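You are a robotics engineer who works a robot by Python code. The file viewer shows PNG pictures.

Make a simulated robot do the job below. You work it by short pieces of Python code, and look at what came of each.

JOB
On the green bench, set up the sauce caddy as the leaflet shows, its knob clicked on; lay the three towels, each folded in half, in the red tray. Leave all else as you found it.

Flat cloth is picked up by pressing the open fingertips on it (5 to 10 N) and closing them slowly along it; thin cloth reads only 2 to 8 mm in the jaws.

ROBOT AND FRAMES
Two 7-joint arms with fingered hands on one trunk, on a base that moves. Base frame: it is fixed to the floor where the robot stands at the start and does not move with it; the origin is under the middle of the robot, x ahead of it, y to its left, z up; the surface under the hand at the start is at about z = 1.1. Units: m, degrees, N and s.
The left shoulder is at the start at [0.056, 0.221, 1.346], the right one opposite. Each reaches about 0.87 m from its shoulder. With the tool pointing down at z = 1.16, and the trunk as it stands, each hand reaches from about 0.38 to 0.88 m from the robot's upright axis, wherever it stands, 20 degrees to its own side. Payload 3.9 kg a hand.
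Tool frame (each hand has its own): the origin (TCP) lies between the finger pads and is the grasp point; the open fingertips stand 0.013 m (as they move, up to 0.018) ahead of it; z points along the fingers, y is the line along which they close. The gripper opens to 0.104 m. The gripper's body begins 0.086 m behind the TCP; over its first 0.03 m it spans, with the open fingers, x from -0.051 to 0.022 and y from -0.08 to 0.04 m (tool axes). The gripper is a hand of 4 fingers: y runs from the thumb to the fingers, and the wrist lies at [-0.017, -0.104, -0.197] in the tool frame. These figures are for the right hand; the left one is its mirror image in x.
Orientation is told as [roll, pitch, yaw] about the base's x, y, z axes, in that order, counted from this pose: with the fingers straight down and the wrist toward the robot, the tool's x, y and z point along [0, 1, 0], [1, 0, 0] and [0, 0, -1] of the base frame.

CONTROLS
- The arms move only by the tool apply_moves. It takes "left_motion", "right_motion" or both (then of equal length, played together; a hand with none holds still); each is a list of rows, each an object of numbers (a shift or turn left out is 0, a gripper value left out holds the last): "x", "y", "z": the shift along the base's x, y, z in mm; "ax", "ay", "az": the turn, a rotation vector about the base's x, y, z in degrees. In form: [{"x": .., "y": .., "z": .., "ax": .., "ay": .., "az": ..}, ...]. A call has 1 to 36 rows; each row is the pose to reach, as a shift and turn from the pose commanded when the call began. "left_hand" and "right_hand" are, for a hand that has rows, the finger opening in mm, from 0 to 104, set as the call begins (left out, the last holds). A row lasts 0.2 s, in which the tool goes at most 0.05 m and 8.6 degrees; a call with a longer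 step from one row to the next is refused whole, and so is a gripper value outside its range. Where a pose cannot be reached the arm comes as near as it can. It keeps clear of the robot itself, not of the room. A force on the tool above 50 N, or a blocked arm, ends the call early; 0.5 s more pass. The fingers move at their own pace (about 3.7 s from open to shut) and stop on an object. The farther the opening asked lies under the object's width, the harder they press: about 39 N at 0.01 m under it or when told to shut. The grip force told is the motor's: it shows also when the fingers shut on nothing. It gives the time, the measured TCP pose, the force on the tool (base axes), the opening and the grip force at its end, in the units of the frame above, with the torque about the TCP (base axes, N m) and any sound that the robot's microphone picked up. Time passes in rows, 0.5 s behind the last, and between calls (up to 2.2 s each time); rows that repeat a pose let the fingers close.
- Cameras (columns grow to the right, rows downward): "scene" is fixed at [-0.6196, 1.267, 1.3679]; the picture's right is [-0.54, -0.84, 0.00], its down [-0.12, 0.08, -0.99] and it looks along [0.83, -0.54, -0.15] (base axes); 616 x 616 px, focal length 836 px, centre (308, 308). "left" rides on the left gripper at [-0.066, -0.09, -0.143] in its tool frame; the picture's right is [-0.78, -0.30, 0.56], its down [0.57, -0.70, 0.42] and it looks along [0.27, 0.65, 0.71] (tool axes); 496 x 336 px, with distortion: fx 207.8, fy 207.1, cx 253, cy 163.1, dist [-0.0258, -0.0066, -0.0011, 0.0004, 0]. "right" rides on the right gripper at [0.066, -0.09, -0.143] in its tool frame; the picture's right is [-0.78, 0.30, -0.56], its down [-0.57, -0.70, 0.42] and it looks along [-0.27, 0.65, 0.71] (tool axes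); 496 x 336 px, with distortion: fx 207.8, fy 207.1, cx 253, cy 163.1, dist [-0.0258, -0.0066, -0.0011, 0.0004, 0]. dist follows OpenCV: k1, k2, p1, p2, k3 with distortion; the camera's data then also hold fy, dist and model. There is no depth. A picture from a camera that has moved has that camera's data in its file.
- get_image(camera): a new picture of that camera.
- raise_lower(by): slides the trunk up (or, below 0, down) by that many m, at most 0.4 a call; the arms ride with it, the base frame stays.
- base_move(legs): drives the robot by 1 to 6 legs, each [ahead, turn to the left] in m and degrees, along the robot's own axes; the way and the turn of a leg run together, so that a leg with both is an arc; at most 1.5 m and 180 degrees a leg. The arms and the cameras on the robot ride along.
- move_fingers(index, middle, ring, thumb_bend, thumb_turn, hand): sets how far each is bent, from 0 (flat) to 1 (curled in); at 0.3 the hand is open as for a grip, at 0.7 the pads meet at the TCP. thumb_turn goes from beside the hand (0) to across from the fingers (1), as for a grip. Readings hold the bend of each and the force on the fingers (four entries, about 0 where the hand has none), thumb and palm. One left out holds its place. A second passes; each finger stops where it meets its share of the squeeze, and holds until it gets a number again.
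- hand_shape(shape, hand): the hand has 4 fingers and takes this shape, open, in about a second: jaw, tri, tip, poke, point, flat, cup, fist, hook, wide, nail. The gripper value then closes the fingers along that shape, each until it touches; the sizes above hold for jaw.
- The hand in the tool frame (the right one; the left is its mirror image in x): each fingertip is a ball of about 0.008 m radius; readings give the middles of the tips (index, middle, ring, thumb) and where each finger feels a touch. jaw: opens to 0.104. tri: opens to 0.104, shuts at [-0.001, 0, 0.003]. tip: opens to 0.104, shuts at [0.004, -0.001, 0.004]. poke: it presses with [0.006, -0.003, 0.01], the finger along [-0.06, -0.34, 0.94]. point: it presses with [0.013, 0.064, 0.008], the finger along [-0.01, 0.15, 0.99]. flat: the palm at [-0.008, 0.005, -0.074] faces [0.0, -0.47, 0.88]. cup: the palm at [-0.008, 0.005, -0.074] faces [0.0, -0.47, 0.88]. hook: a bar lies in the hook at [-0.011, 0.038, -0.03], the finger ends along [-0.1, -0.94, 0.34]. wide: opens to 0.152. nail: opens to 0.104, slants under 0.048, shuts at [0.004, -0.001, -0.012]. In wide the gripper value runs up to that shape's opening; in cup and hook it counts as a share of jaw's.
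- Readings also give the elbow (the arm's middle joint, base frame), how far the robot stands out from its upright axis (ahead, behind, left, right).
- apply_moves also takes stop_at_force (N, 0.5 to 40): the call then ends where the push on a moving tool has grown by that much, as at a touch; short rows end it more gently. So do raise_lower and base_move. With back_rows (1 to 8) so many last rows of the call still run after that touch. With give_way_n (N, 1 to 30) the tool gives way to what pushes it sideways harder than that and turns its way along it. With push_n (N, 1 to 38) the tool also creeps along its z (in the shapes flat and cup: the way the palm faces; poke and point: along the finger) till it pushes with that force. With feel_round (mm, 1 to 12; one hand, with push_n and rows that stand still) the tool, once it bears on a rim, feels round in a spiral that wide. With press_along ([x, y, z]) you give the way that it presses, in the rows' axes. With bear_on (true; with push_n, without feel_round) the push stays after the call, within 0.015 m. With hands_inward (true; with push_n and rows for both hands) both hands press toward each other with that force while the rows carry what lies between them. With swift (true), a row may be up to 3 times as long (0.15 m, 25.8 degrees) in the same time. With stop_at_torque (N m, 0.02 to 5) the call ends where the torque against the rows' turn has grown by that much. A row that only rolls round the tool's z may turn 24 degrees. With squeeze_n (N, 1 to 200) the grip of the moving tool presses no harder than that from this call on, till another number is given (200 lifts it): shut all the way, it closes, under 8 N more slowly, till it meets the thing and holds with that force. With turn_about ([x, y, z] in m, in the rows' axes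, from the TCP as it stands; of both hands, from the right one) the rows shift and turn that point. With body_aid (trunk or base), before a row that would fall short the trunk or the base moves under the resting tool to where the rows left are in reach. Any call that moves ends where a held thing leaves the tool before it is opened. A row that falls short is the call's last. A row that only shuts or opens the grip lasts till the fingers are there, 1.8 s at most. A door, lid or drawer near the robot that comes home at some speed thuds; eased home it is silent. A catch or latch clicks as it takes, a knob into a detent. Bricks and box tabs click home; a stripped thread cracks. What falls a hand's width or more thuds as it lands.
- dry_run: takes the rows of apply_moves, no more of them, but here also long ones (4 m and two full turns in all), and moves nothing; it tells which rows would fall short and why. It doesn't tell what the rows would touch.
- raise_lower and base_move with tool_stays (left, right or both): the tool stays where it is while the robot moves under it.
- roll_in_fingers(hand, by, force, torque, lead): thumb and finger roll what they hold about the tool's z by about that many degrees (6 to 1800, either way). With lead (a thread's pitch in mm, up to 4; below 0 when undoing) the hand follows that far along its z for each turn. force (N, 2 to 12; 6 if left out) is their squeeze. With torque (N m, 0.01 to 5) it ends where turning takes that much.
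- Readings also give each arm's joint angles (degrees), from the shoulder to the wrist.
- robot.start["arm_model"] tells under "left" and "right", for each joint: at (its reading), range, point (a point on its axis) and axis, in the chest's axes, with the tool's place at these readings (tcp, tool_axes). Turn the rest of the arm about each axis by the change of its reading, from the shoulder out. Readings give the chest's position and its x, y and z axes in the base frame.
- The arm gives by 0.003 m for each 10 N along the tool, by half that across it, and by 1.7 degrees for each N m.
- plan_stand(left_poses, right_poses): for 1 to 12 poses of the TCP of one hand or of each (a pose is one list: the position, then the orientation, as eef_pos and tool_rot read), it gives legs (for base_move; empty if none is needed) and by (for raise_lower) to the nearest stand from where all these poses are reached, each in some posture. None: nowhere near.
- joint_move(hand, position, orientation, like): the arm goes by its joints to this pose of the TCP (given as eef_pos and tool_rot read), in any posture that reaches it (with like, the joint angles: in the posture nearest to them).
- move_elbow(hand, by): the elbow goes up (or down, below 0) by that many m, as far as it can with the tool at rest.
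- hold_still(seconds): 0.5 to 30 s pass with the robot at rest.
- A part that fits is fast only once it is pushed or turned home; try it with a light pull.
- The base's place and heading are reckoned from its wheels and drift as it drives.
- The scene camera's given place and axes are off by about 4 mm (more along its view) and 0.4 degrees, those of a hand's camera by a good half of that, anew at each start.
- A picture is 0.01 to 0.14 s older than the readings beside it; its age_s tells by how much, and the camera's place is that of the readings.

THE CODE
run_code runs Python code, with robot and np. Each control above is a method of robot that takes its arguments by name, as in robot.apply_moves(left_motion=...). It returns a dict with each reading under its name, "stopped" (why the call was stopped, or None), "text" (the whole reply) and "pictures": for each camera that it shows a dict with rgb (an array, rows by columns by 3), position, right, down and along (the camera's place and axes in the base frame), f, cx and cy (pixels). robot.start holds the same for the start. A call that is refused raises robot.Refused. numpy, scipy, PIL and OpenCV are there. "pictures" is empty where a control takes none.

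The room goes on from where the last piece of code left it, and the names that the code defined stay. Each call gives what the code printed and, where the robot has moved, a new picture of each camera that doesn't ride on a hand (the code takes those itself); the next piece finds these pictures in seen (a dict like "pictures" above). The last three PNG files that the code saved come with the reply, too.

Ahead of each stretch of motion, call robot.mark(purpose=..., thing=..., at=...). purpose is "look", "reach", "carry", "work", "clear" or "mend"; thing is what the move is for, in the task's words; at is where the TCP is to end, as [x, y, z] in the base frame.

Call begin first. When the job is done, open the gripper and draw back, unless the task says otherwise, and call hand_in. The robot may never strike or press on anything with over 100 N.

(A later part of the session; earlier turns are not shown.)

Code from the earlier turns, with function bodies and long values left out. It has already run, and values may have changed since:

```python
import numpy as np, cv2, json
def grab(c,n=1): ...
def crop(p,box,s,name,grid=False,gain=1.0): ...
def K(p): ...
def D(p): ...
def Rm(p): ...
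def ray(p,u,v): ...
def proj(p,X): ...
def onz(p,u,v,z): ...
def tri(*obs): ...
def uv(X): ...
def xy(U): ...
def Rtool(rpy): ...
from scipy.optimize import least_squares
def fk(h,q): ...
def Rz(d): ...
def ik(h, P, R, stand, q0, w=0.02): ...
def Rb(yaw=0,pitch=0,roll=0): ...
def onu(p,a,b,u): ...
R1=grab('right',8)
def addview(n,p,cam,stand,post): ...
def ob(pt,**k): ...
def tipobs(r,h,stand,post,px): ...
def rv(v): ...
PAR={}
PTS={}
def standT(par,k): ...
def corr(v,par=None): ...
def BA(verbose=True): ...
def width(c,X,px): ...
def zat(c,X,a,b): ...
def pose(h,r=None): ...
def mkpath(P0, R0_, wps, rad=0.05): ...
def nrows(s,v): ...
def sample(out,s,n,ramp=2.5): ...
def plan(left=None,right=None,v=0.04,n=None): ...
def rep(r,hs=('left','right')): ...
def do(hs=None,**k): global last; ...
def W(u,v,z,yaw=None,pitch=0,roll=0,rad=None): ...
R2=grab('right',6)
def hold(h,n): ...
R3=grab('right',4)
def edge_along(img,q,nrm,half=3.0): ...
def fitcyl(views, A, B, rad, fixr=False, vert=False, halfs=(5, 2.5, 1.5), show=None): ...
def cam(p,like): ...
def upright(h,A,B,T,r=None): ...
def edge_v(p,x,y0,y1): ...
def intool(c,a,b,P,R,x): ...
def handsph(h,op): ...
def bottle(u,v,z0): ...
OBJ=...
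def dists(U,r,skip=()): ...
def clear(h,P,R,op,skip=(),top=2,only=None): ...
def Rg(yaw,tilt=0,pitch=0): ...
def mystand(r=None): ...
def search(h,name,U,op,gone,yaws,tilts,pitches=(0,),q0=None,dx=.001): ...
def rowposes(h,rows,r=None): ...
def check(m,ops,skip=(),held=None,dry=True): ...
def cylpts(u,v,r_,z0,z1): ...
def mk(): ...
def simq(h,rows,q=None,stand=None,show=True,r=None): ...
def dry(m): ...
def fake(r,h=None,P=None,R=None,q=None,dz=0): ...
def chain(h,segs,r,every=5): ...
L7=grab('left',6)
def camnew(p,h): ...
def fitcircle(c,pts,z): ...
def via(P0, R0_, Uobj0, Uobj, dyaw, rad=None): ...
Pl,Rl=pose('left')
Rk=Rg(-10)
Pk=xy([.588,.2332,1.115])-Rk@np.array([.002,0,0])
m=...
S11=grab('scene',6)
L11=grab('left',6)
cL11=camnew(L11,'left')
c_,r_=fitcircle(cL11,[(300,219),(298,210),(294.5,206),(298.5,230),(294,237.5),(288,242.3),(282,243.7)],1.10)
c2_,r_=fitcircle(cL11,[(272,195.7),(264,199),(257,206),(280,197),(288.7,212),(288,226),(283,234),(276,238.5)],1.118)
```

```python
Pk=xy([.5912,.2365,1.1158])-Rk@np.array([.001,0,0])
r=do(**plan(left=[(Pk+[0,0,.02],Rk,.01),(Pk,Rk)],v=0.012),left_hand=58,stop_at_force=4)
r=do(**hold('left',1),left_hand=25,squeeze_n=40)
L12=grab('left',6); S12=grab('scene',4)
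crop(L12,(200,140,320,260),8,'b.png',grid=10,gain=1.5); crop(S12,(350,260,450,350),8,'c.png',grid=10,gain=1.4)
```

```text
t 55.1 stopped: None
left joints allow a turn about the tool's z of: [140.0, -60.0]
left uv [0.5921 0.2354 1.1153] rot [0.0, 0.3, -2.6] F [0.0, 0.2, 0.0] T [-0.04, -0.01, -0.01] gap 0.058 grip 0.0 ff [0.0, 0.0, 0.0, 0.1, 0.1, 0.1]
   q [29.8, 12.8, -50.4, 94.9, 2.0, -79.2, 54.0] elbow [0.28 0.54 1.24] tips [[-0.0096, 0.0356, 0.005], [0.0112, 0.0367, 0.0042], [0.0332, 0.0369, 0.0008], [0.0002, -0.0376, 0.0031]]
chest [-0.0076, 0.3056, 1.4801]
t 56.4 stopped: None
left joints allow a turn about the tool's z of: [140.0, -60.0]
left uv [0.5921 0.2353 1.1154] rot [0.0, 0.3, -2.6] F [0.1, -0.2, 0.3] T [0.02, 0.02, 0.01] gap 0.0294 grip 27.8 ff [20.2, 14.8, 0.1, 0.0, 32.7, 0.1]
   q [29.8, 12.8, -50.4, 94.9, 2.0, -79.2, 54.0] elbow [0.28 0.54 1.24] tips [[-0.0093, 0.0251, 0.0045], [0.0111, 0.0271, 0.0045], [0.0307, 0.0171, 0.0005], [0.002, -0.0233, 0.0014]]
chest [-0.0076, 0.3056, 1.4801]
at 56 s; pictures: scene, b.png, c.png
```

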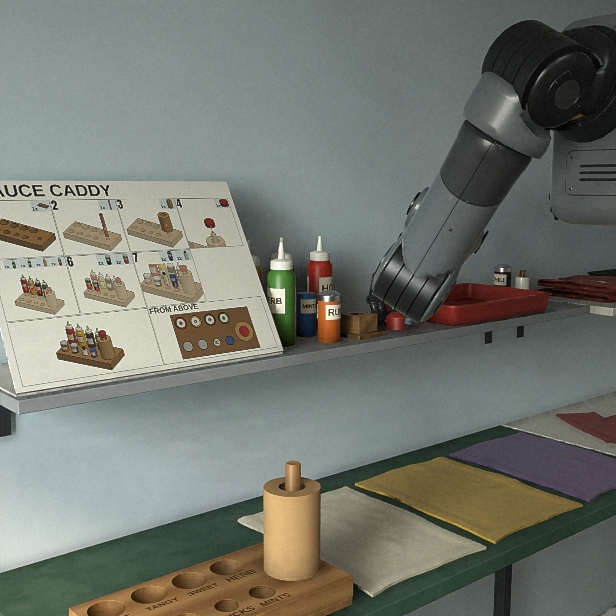

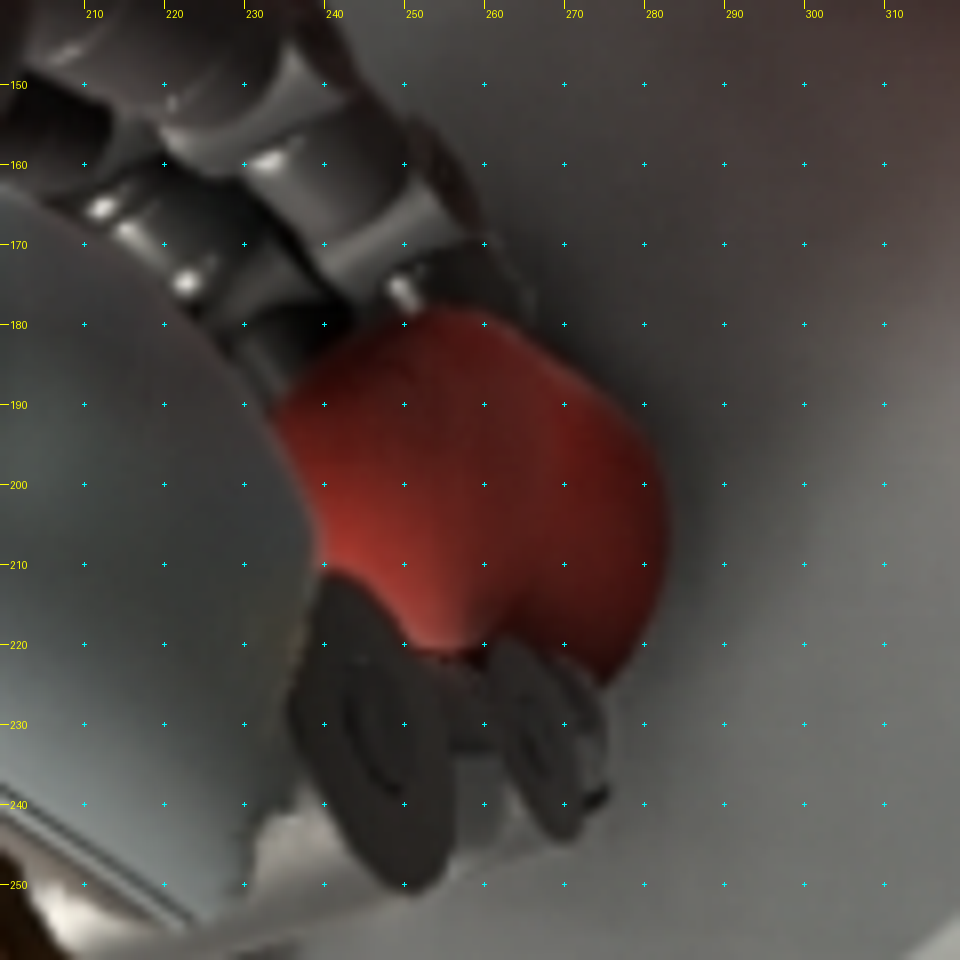

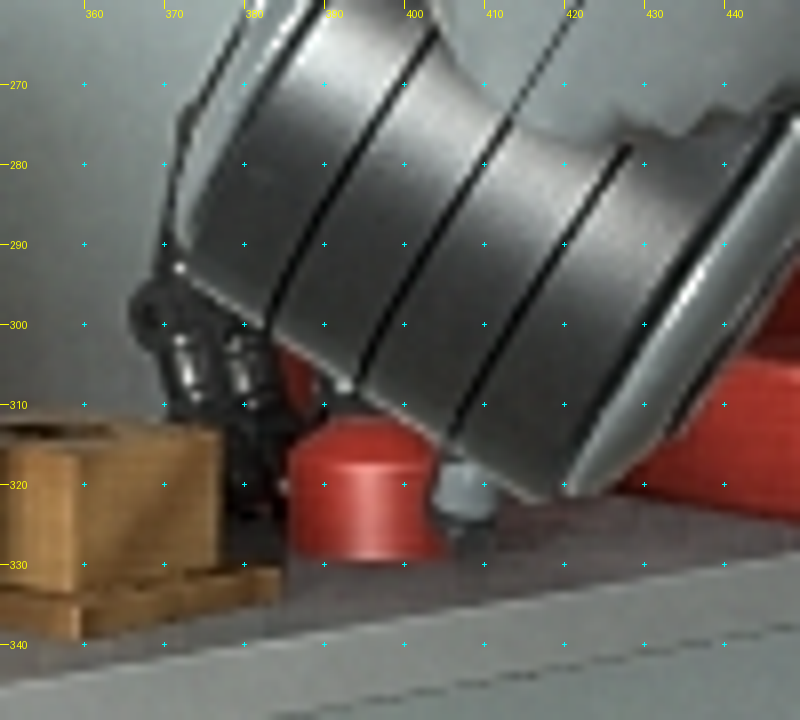

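```python
def fitc(c,sets,r_):
    X=np.array([onz(c,a,b,z)[:2] for z,pts in sets for a,b in pts]); s=least_squares(lambda x:np.linalg.norm(X-x,axis=1)-r_,X.mean(0)); return s.x,np.round(s.fun*1000,1)
cL12=camnew(L12,'left')
kc,res=fitc(cL12,[(1.10,[(283,205),(281.5,197),(278,191.5),(282,215),(278,222)]),(1.118,[(256,177.8),(262,179.5),(245,180.5),(236,188)])],.022)
Pl,Rl=pose('left'); KN=Rl.T@(np.r_[kc,1.10]-Pl); print(uv(np.r_[kc,1.1]),res,'in tool',KN)
U0=uv(np.r_[kc,1.10]); dy=12
w=[via(Pl,Rl,U0,[U0[0],U0[1],1.15],0,.03),via(Pl,Rl,U0,[.45,.26,1.15],dy*.3,.08),via(Pl,Rl,U0,[.43,.48,1.04],dy*.8,.1),via(Pl,Rl,U0,[.4215,.6304,1.015],dy,.02),via(Pl,Rl,U0,[.4215,.6304,.988],dy)]
m=plan(left=w); check(m,dict(left=35),skip=('knob',),held=('left',cylpts(U0[0],U0[1],.022,1.10,1.13))); simq('left',m['left_motion']);
robot.mark(purpose='carry',thing='knob of the sauce caddy',at=w[-1][0].round(3).tolist())
r=do(**m)
L13=grab('left',6); S13=grab('scene',6)
crop(L13,(200,110,400,300),6,'b.png',grid=10,gain=1.3); crop(S13,(240,400,350,510),10,'c.png',grid=10,gain=1.4)
```

```text
[0.5981 0.2364 1.1   ] [ 0.2 -0.1 -0.6  1.1  0.9  0.1 -0.3  0.7  1.4] in tool [0.0021 0.0058 0.0154]
left 17 rows; clearance [(0, 11.8, 'shelf', 'index'), (16, 17.9, 'post', 'middle')]
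  held [(0, np.float64(8.0), 'shelf'), (15, np.float64(22.3), 'post'), (16, np.float64(15.6), 'post')]
hand-hand min 0.249
every row is in reach
   0 [ 30.  13. -50.  96.   2. -80.  53.] 0.0 [0.29 0.54 1.24]
   4 [ 17.  15. -54. 119.  -8. -96.  56.] 0.0 [0.23 0.56 1.21]
   8 [ -3.  39. -51. 133. -11. -81.  62.] 0.0 [0.13 0.69 1.24]
   12 [-22.  62. -35. 131.  -6. -53.  70.] 0.0 [0.06 0.77 1.34]
   16 [-31.  66. -26. 120.  -5. -36.  71.] 0.0 [0.04 0.78 1.37]
t 60.2 stopped: None
left joints allow a turn about the tool's z of: [330.0, -130.0]
left uv [0.4153 0.6275 1.0036] rot [-0.3, 0.2, 9.3] F [0.0, -0.1, -0.3] T [0.0, 0.01, 0.02] gap 0.0309 grip 23.3 ff [13.8, 10.7, 0.0, 0.0, 22.1, 0.0]
   q [-32.0, 62.4, -24.1, 120.2, -3.1, -36.6, 66.0] elbow [0.03 0.77 1.36] tips [[-0.0095, 0.0243, 0.0045], [0.0108, 0.0264, 0.0038], [0.0313, 0.0173, 0.0005], [0.0008, -0.0259, 0.0037]]
chest [-0.0073, 0.3056, 1.481]
at 60 s; pictures: scene, b.png, c.png
```

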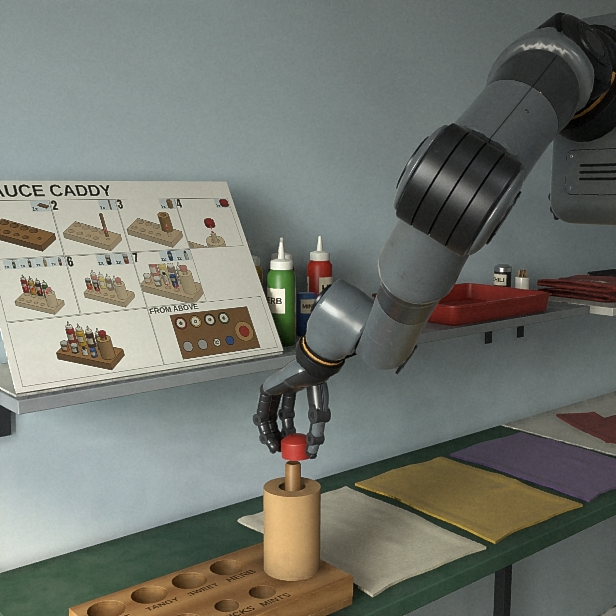

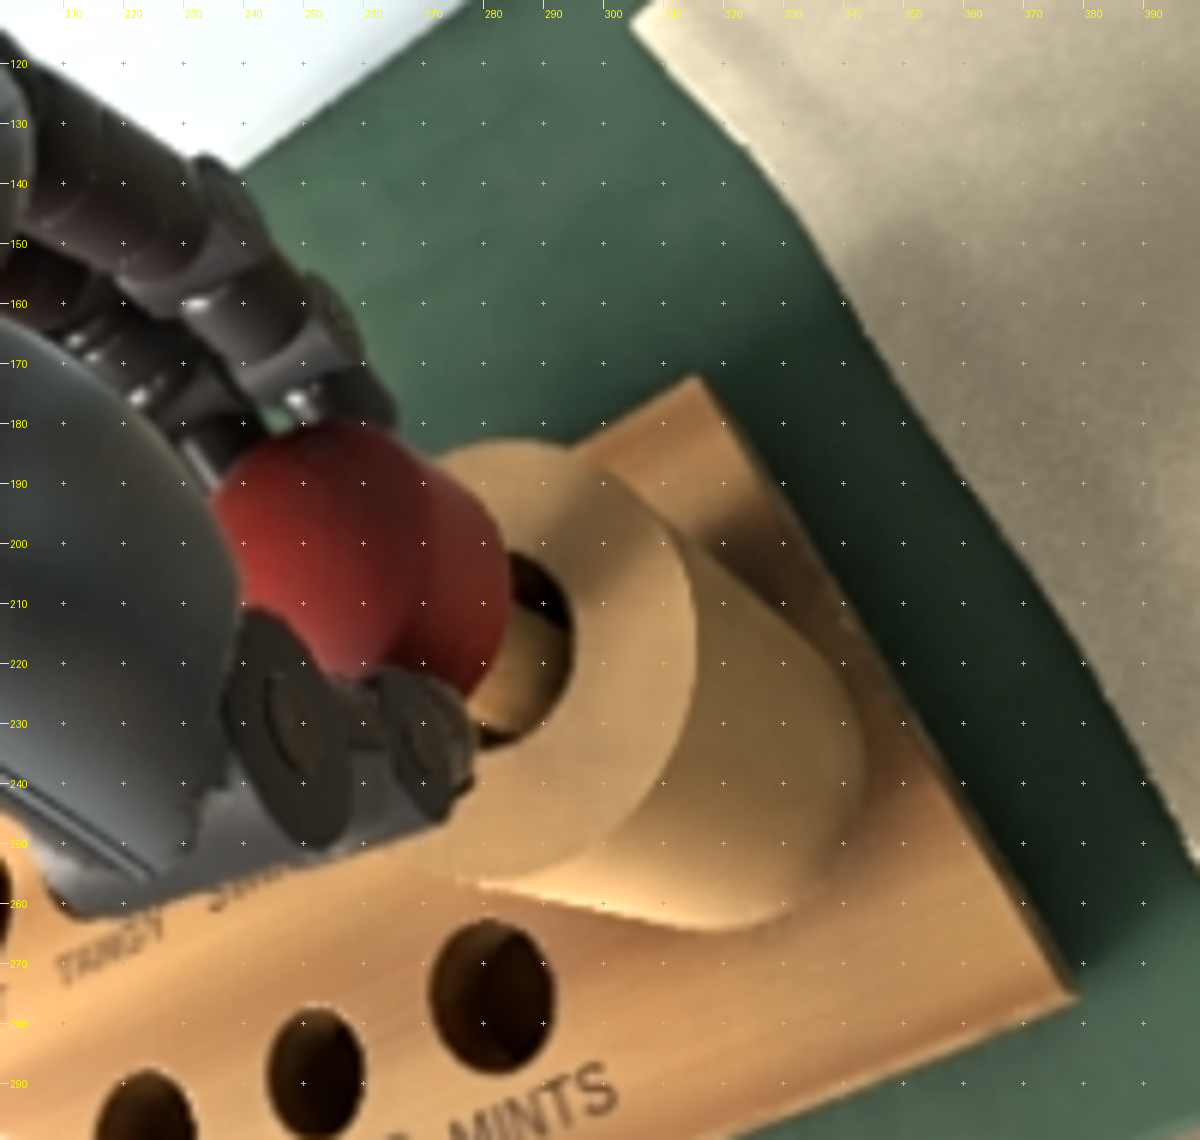

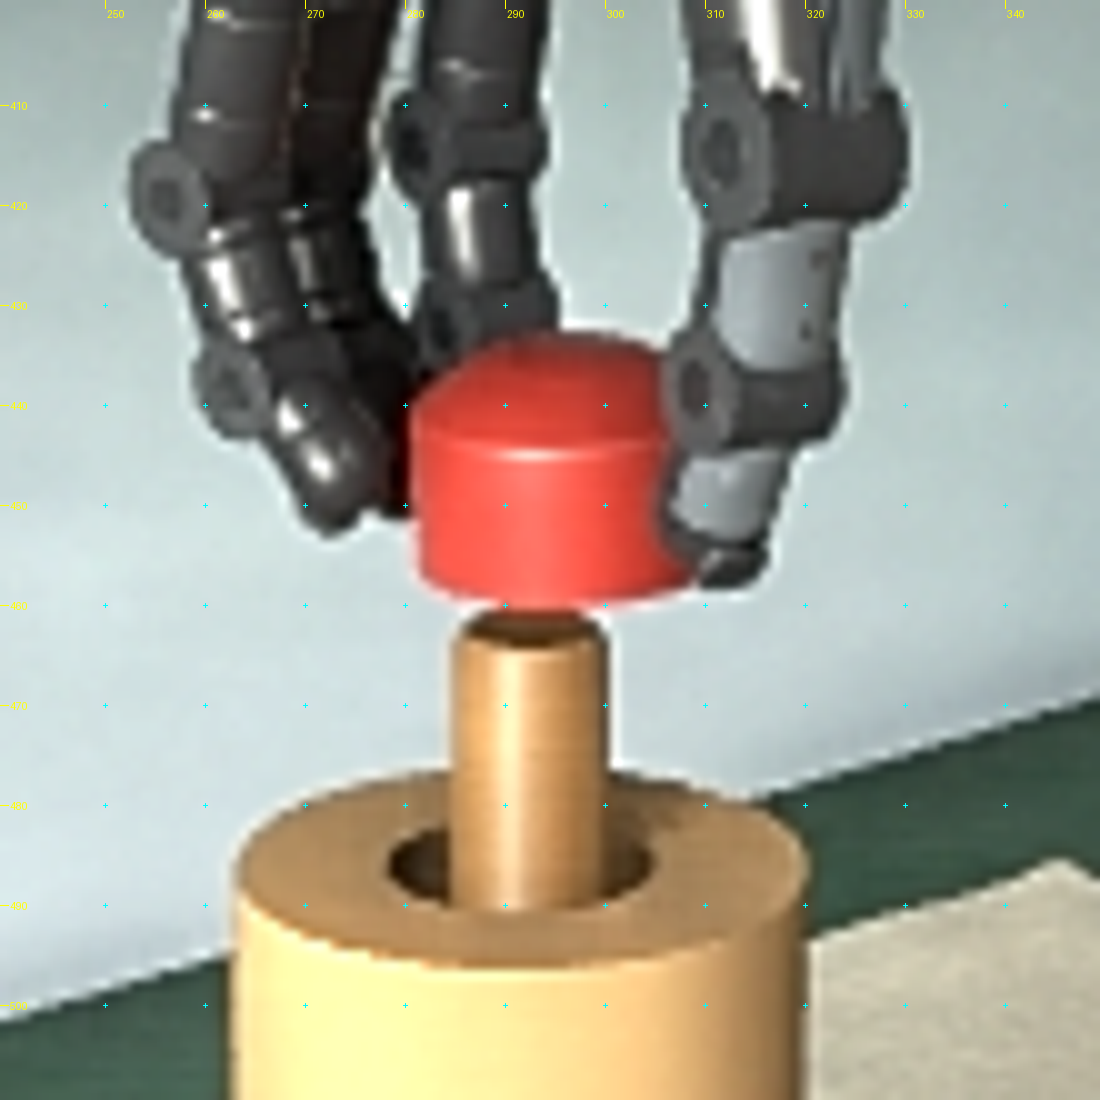

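```python
addview('L13',L13,'left',1,'l13'); ob('bFR',L13=(315.5,172)); ob('bNR',L13=(377.5,275)); ob('hMINTS',L13=(281.5,275.6)); ob('hPICKS',L13=(252.2,288.4)); ob('wFL',L13=(304.5,113.3))
BA(False); print(PAR['l13'][:3]*1000,uv(PTS['hPOST']))
cL13=corr('L13'); cS13=cam(S13,'S')
Ap,Bp,_=fitcyl([(cS13,(.945,.972),(1,-1)),(cL13,(.928,.942),(1,-1))],xy([.4215,.6304,.976]),xy([.4215,.6304,.92]),.011,fixr=True,vert=True,halfs=(2.5,2,1.5),show='a.png')
def fitknob(sets,x0,r0=.022):
    def f(x):
        n=np.array([x[3],x[4],1.]); n/=np.linalg.norm(n); out=[]
        e1=np.cross(n,[0,1,0]); e1/=np.linalg.norm(e1); e2=np.cross(n,e1); t=np.linspace(0,2*np.pi,360)
        for c,top,pts in sets:
            C=x[:3]+n*x[6]*top; q=proj(c,C+x[5]*(np.outer(np.cos(t),e1)+np.outer(np.sin(t),e2))); ctr=proj(c,C)
            for p in pts:
                p=np.array(p,float); i=np.argmin(np.linalg.norm(q-p,axis=1)); tg=q[(i+1)%359]-q[(i-1)%359]; nn=np.array([tg[1],-tg[0]])/np.linalg.norm(tg); out.append((p-q[i])@nn)
        return np.r_[out,x[3:5]/.1,(x[5]-r0)/.001,(x[6]-.018)/.002]
    s=least_squares(f,np.r_[x0,0,0,r0,.018],x_scale=[.001]*3+[.02]*2+[.001]*2,diff_step=None); print(uv(s.x[:3]),'tilt',np.degrees(uv([s.x[3],s.x[4],0])[:2]),s.x[5:],np.round(s.fun,1)); return s.x
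kx=fitknob([(cL13,0,[(284.5,206),(283,198),(279,191.5),(283.3,216),(279,223.5)]),(cL13,1,[(256,179.3),(262,181),(245,182.5),(236,190),(271.5,198),(269,211),(263,219)]),
 (cS13,0,[(281.3,455),(283,457.7),(287,459.6),(296,460.6),(303,459.8),(308,458.3)]),(cS13,1,[(280.6,440.5),(283,443),(288,444.6),(295,445),(301,444.7),(305,444)])],xy([.4215,.6304,.988]))
```

```text
[-0.6023 -1.3228 -1.2587] [0.4206 0.6316 0.8222]
n [48, 48] medres px 0.12 top [0.4206 0.6317 0.976 ] bottom [0.4206 0.6317 0.92  ] dia 0.022 tilt uv deg [0. 0.]
[0.4158 0.6275 0.9882] tilt [2.0437 1.4166] [0.0216 0.0211] [-0.1 -0.3 -0.5 -0.4  0.2  0.4  0.5  0.5 -0.2 -0.  -0.2  0.8 -0.4  0.2 -0.2 -0.4 -0.3 -0.  -0.4  0.4  0.2  0.2  0.1  0.   0.3  0.3 -0.4  1.6]
at 60 s; pictures: a.png
```

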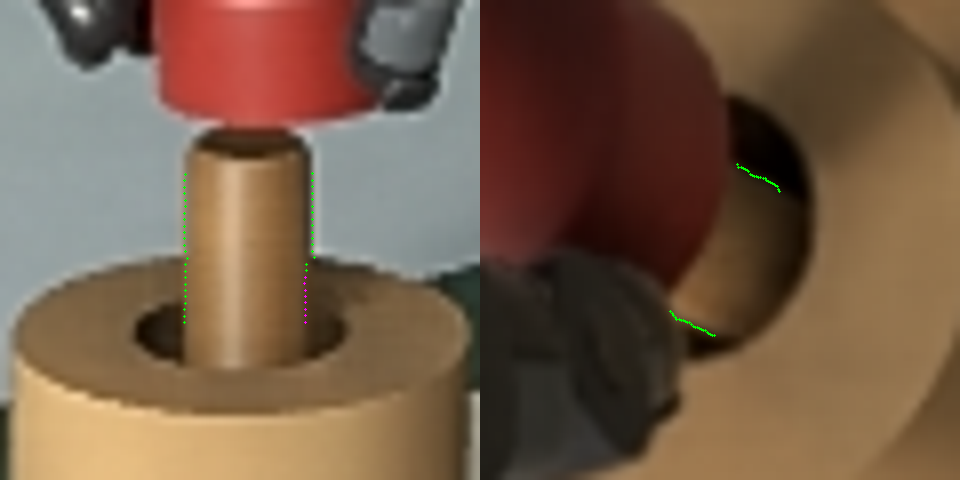

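```python
B=kx[:3]; A=B+np.array([kx[3]*.75,kx[4]*.75,1])*.02
Pn,Rn=upright('left',A,B,Ap); print(uv(Pn))
robot.mark(purpose='work',thing='knob of the sauce caddy',at=(Pn+[0,0,.96]).round(3).tolist())
m=plan(left=[(Pn+[0,0,.984],Rn,0.002),(Pn+[0,0,.953],Rn)],v=0.004)
r=do(**m,stop_at_force=5)
L14=grab('left',4); S14=grab('scene',6)
crop(L14,(200,110,400,300),4,'b.png',grid=10,gain=1.3); crop(S14,(240,400,350,510),8,'c.png',grid=10,gain=1.4)
```

```text
[0.4197 0.6315 0.0153]
t 62.9 stopped: stopped in row 11 (left hand): the force on the tool changed by as much as was asked; the commanded pose now lies on the row's line, as far along as the tool got
left joints allow a turn about the tool's z of: [330.0, -140.0]
stopped in row 11 (left hand): the force on the tool changed by as much as was asked; the commanded pose now lies on the row's line, as far along as the tool got
left uv [0.4211 0.6321 0.9807] rot [0.8, -1.4, 9.4] F [0.0, -0.3, 1.8] T [0.0, -0.01, 0.0] gap 0.0309 grip 23.4 ff [13.9, 10.3, 0.0, 0.1, 22.0, 0.0]
   q [-30.2, 58.3, -25.9, 115.0, -8.2, -34.4, 66.5] elbow [0.03 0.76 1.34] tips [[-0.0095, 0.0243, 0.0045], [0.0112, 0.0252, 0.0038], [0.0313, 0.0173, 0.0005], [0.0001, -0.0259, 0.0039]]
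chest [-0.0072, 0.3063, 1.48]
at 63 s; pictures: scene, b.png, c.png
```

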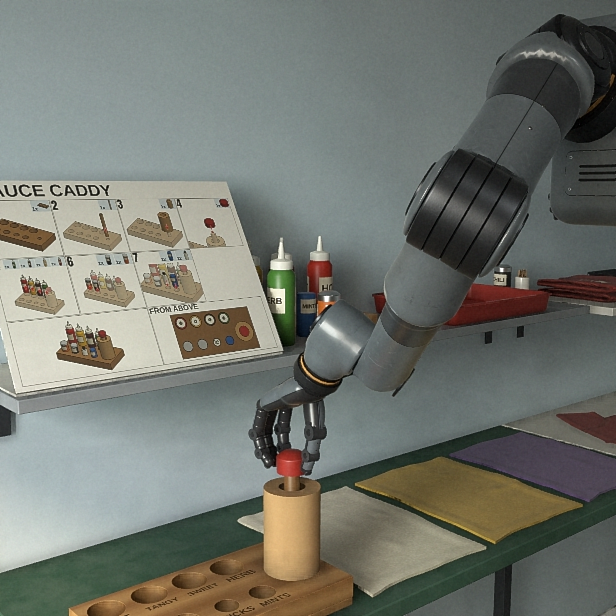

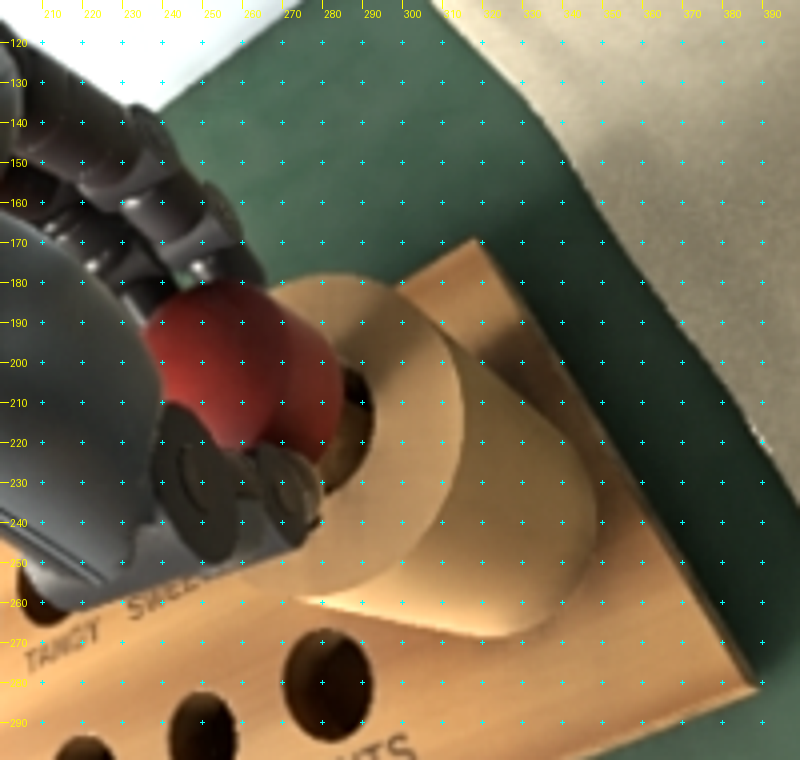

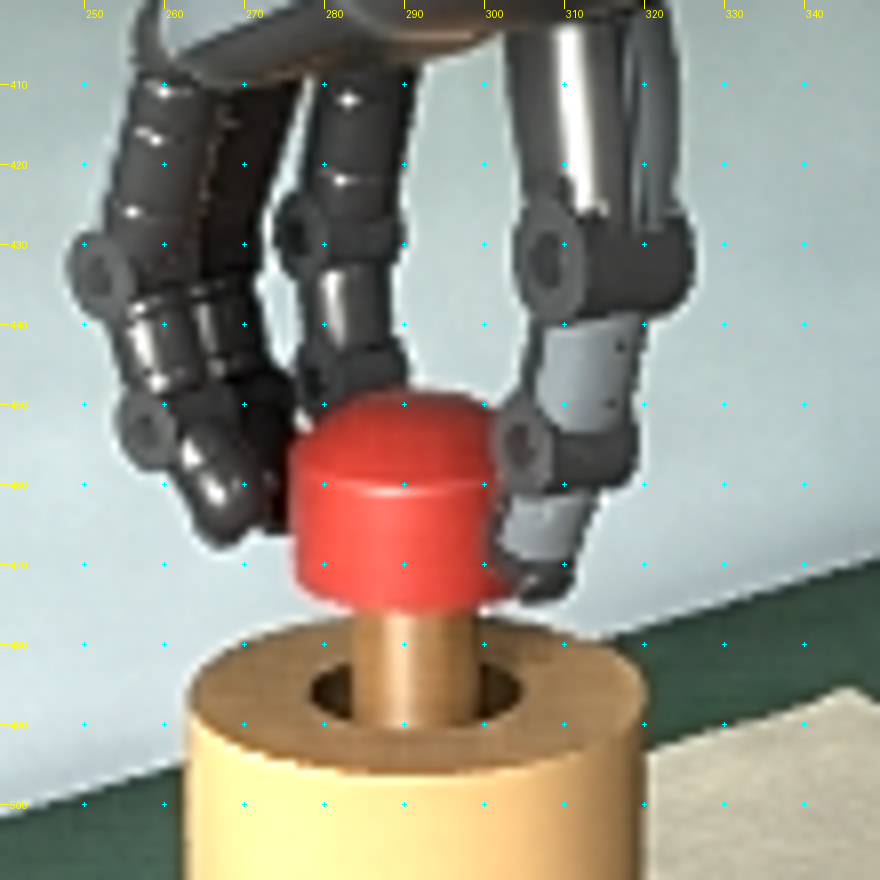

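```python
r=do(**hold('left',8),push_n=28,press_along=[0,0,-1])
L15=grab('left',4); S15=grab('scene',6)
crop(L15,(200,110,400,300),4,'b.png',grid=10,gain=1.3); crop(S15,(240,400,350,510),8,'c.png',grid=10,gain=1.4)
print([k for k in r if not k.startswith(('left','right'))])
```

```text
t 65.2 stopped: stopped in row 8 (left hand): the held thing left the tool; the commanded pose is now the measured one
left joints allow a turn about the tool's z of: [320.0, -160.0]
heard: snap
stopped in row 8 (left hand): the held thing left the tool; the commanded pose is now the measured one
left uv [0.4239 0.6311 0.9533] rot [0.8, -2.0, 9.3] F [1.4, 0.6, 4.9] T [-0.02, -0.06, -0.01] gap 0.0277 grip 0.0 ff [0.1, 1.1, 0.0, 0.1, 9.9, 0.0]
   q [-28.3, 53.3, -27.2, 109.1, -11.5, -31.5, 65.8] elbow [0.03 0.75 1.31] tips [[-0.0089, 0.0251, 0.0057], [0.011, 0.0206, 0.0042], [0.0316, 0.021, -0.0002], [0.0003, -0.0228, 0.0025]]
chest [-0.0068, 0.3062, 1.4801]
['stopped', 'text', 't', 'trunk travel left (down, up)', 'robot x, y, heading', 'stands out', 'chest position', 'chest axes', 'heard', 'stopped in row 8 (left hand)', 'pictures']
at 66 s; pictures: scene, b.png, c.png
```

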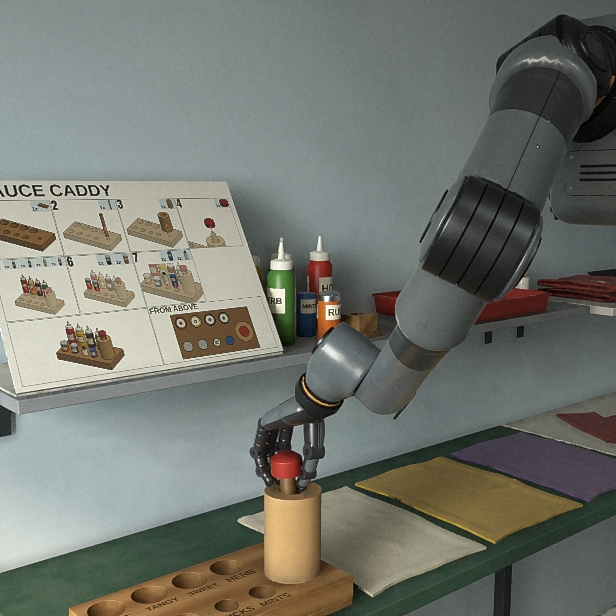

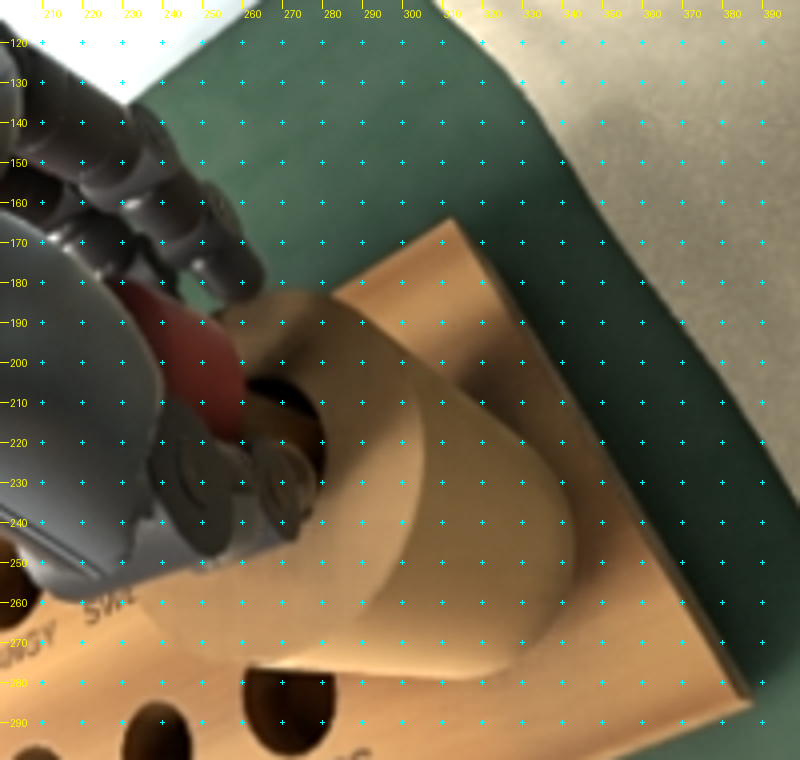

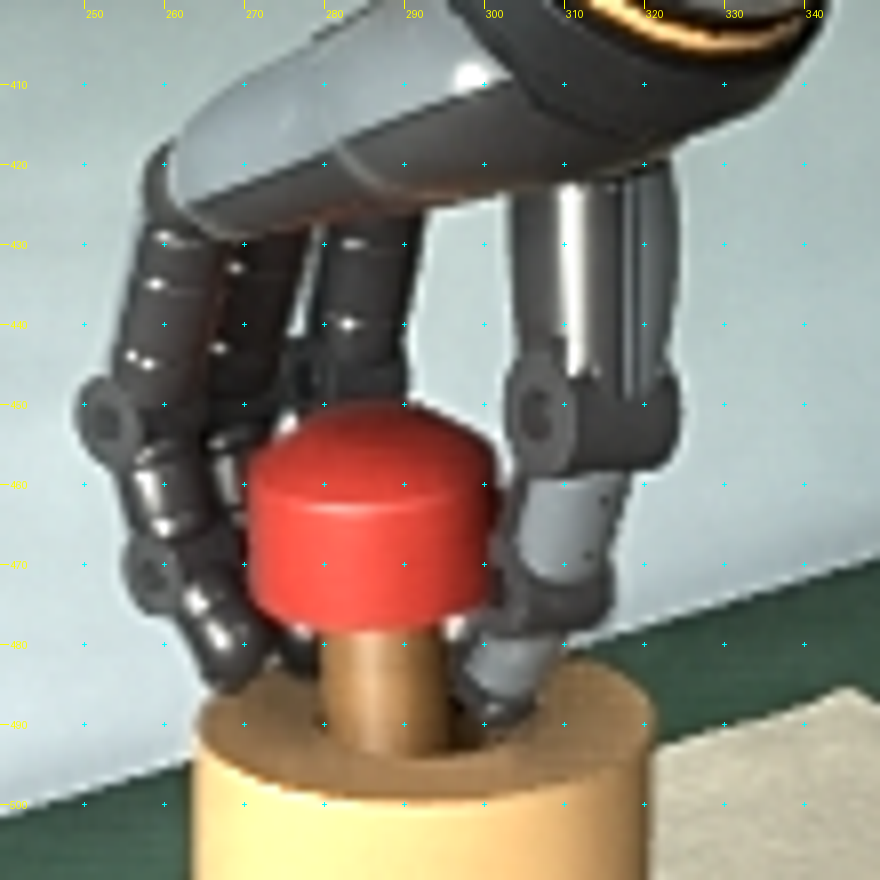

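```python
d=xy([-.002,0,0])*1000
r=do(left_motion=[{'x':d[0]*k/6,'y':d[1]*k/6,'z':z} for k,z in zip(range(1,7),(4,9,14,19,23,26))],stop_at_force=10)
L16=grab('left',4); S16=grab('scene',6)
crop(L16,(200,110,400,300),4,'b.png',grid=10,gain=1.3); crop(S16,(240,400,350,600),6,'c.png',grid=10,gain=1.2)
```

```text
t 67.5 stopped: None
left joints allow a turn about the tool's z of: [320.0, -140.0]
left uv [0.4188 0.6309 0.9779] rot [0.8, -1.7, 9.3] F [-0.3, -0.1, -1.0] T [-0.03, -0.06, 0.0] gap 0.0237 grip 0.9 ff [0.0, 0.0, 0.7, 0.1, 0.8, 0.0]
   q [-30.7, 56.8, -25.5, 114.5, -9.0, -34.0, 65.7] elbow [0.02 0.76 1.33] tips [[-0.0088, 0.02, 0.0043], [0.0115, 0.0203, 0.0042], [0.0312, 0.0166, 0.0012], [0.0002, -0.0209, 0.0034]]
chest [-0.0079, 0.3059, 1.48]
at 68 s; pictures: scene, b.png, c.png
```

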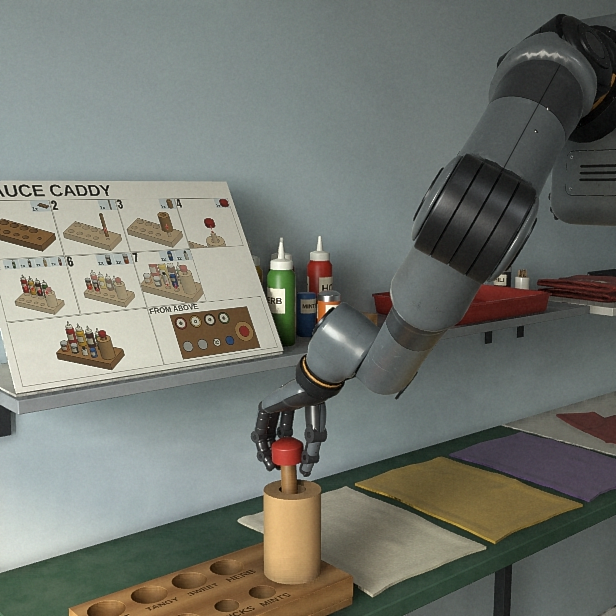

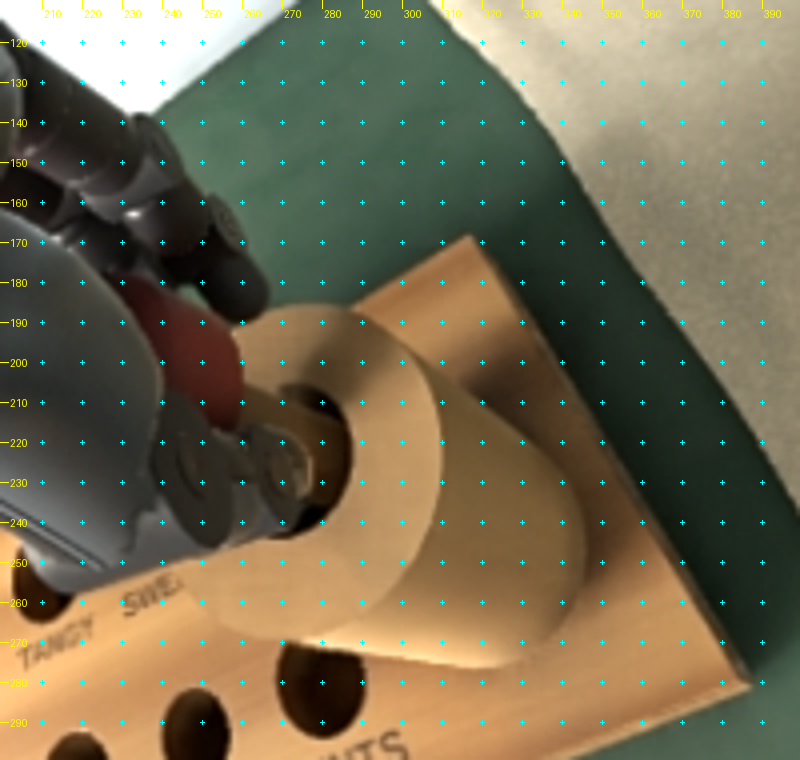

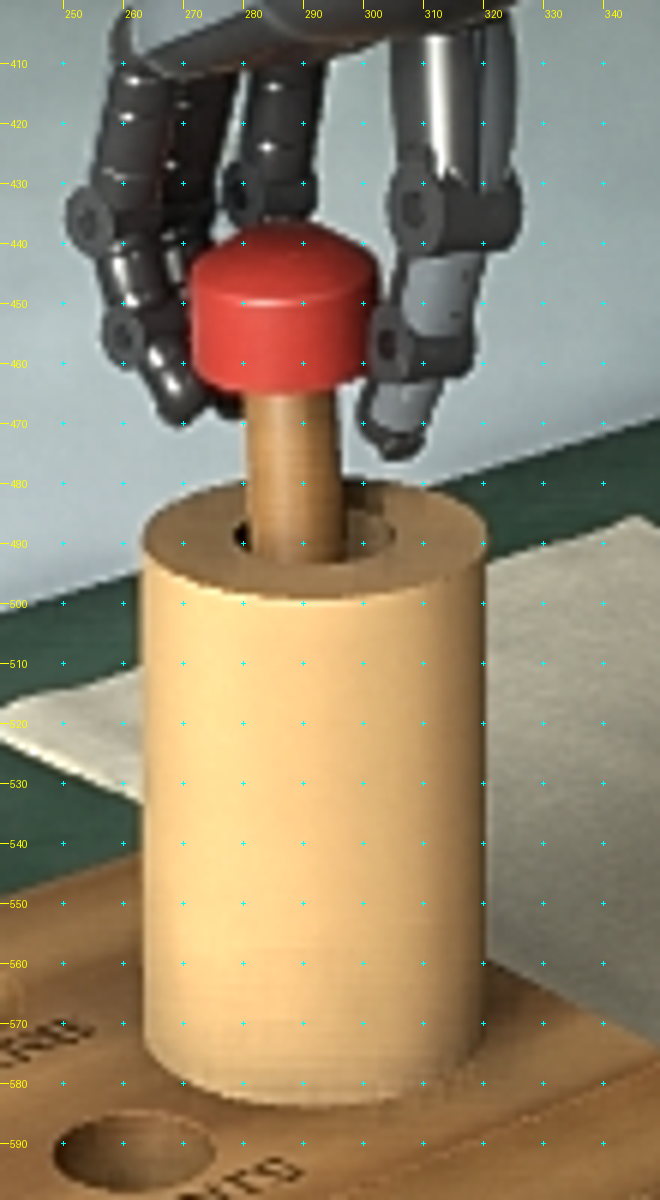

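```python
d=xy([-.001,-.004,0])*1000
r=do(left_motion=[{'x':d[0]*k/4,'y':d[1]*k/4,'z':z} for k,z in zip(range(1,5),(-5,-11,-17,-21))])
robot.mark(purpose='clear',thing='knob of the sauce caddy',at=xy([.42,.63,1.04]).round(3).tolist())
r=do(**hold('left',1),left_hand=66)
L17=grab('left',4); S17=grab('scene',6)
crop(L17,(200,110,400,300),4,'b.png',grid=10,gain=1.3); crop(S17,(240,400,350,600),6,'c.png',grid=10,gain=1.2)
```

```text
t 68.6 stopped: None
left joints allow a turn about the tool's z of: [330.0, -160.0]
left uv [0.4182 0.6268 0.957 ] rot [0.8, -1.7, 9.3] F [-0.2, 0.1, 0.2] T [-0.03, -0.02, 0.01] gap 0.0237 grip 0.5 ff [0.0, 0.1, 0.7, 0.1, 1.4, 0.1]
   q [-29.2, 53.3, -27.0, 110.5, -11.3, -32.6, 65.2] elbow [0.02 0.75 1.32] tips [[-0.0088, 0.02, 0.0043], [0.0115, 0.0203, 0.0042], [0.0312, 0.0166, 0.0012], [0.0002, -0.0209, 0.0034]]
chest [-0.0078, 0.3058, 1.48]
t 69.7 stopped: None
left joints allow a turn about the tool's z of: [330.0, -160.0]
left uv [0.4181 0.6268 0.9569] rot [0.8, -1.7, 9.3] F [-0.3, 0.2, 0.3] T [-0.04, -0.01, -0.01] gap 0.0668 grip 0.1 ff [0.0, 0.0, 0.0, 0.0, 0.0, 0.0]
   q [-29.2, 53.3, -27.0, 110.5, -11.4, -32.6, 65.3] elbow [0.02 0.75 1.32] tips [[-0.011, 0.0404, 0.0041], [0.0104, 0.0402, 0.0041], [0.0336, 0.0413, 0.0009], [-0.0001, -0.0418, 0.0024]]
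chest [-0.0077, 0.3059, 1.48]
at 70 s; pictures: scene, b.png, c.png
```

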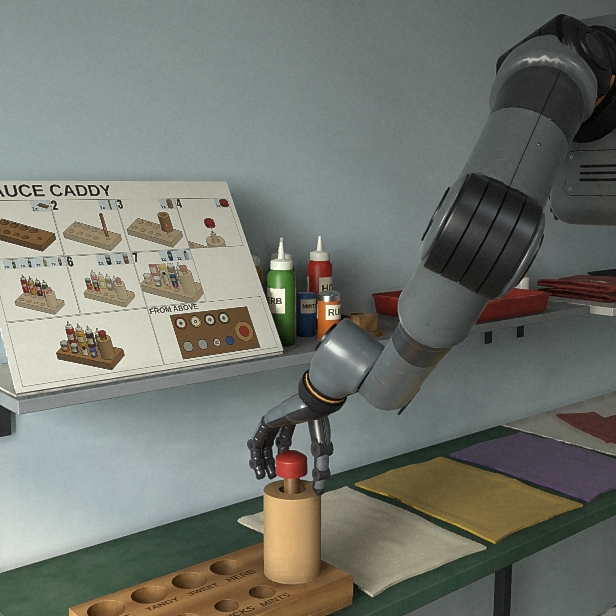

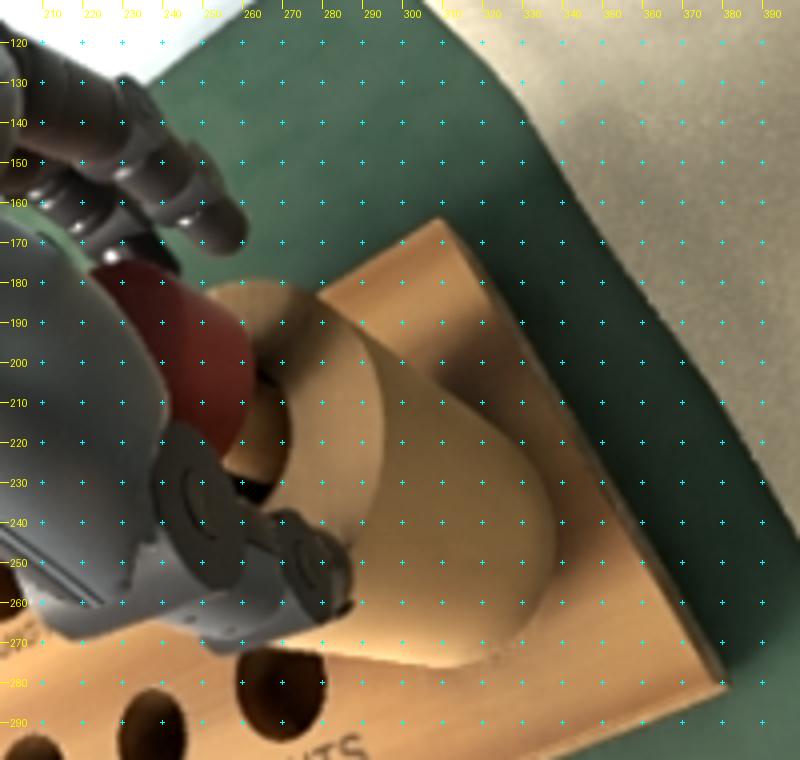

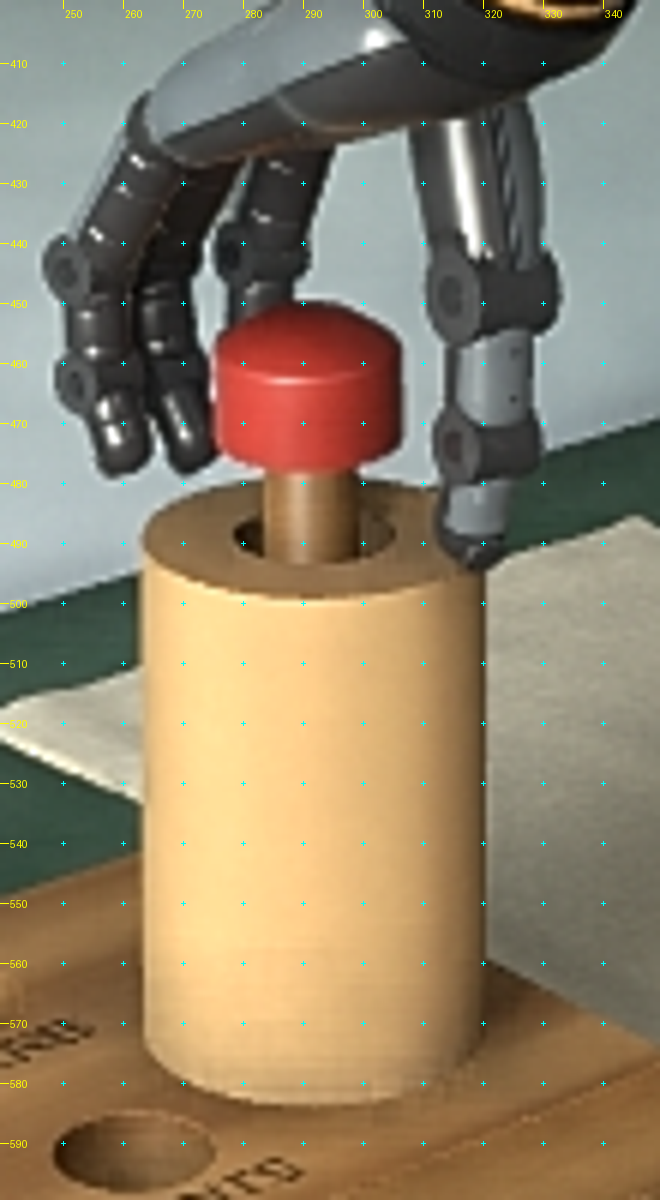

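```python
def gam(p,g=0.5):
    q=dict(p); q['rgb']=((p['rgb']/255.)**g*255).astype(np.uint8); return q
crop(gam(R2),(40,0,240,190),6,'a.png',grid=10); crop(gam(R1),(20,0,200,180),6,'b.png',grid=10); crop(gam(R3),(20,0,260,190),5,'c.png',grid=10)
cR1,cR2=corr('R1'),corr('R2')
print([uv(onz(cR2,a,b,1.10)) for a,b in [(75,157),(103,143),(131,68),(132,78),(60,161)]],[uv(onz(cR1,a,b,1.10)) for a,b in [(47,152),(82,132)]])
for k in ['herbtip','sweettip','tangytip','hottip','mintstop','leafBR','hHERB','hSWEET','hTANGY','hHOT','hMINTS','hPICKS','hRUB']: print(k,uv(PTS[k]))
print('wall',[uv(onz(cR1,a,b,1.10)) for a,b in [(192,133),(236,160),(150,105)]],[uv(onz(corr('L11'),a,b,1.10)) for a,b in [(236,130),(267,99)]])
```

```text
[array([0.5724, 0.5403, 1.1   ]), array([0.6165, 0.541 , 1.1   ]), array([0.762 , 0.6606, 1.1   ]), array([0.7467, 0.638 , 1.1   ]), array([0.5546, 0.5448, 1.1   ])] [array([0.5663, 0.5404, 1.1   ]), array([0.6242, 0.5289, 1.1   ])]
herbtip [0.6165 0.4926 1.2678]
sweettip [0.7104 0.4168 1.2676]
tangytip [0.6987 0.4969 1.2672]
hottip [0.6975 0.3375 1.2675]
mintstop [0.6486 0.411  1.1738]
leafBR [0.5536 0.5413 1.1031]
hHERB [0.4832 0.7013 0.8223]
hSWEET [0.4842 0.7635 0.8221]
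hTANGY [0.485  0.8258 0.8222]
hHOT [0.4856 0.8881 0.8224]
hMINTS [0.3935 0.7077 0.8222]
hPICKS [0.3946 0.7648 0.8221]
hRUB [0.3949 0.8893 0.8222]
wall [array([0.7559, 0.3774, 1.1   ]), array([0.7606, 0.2547, 1.1   ]), array([0.7571, 0.4824, 1.1   ])] [array([0.7609, 0.2138, 1.1   ]), array([0.76  , 0.1452, 1.1   ])]
at 70 s; pictures: a.png, b.png, c.png
```

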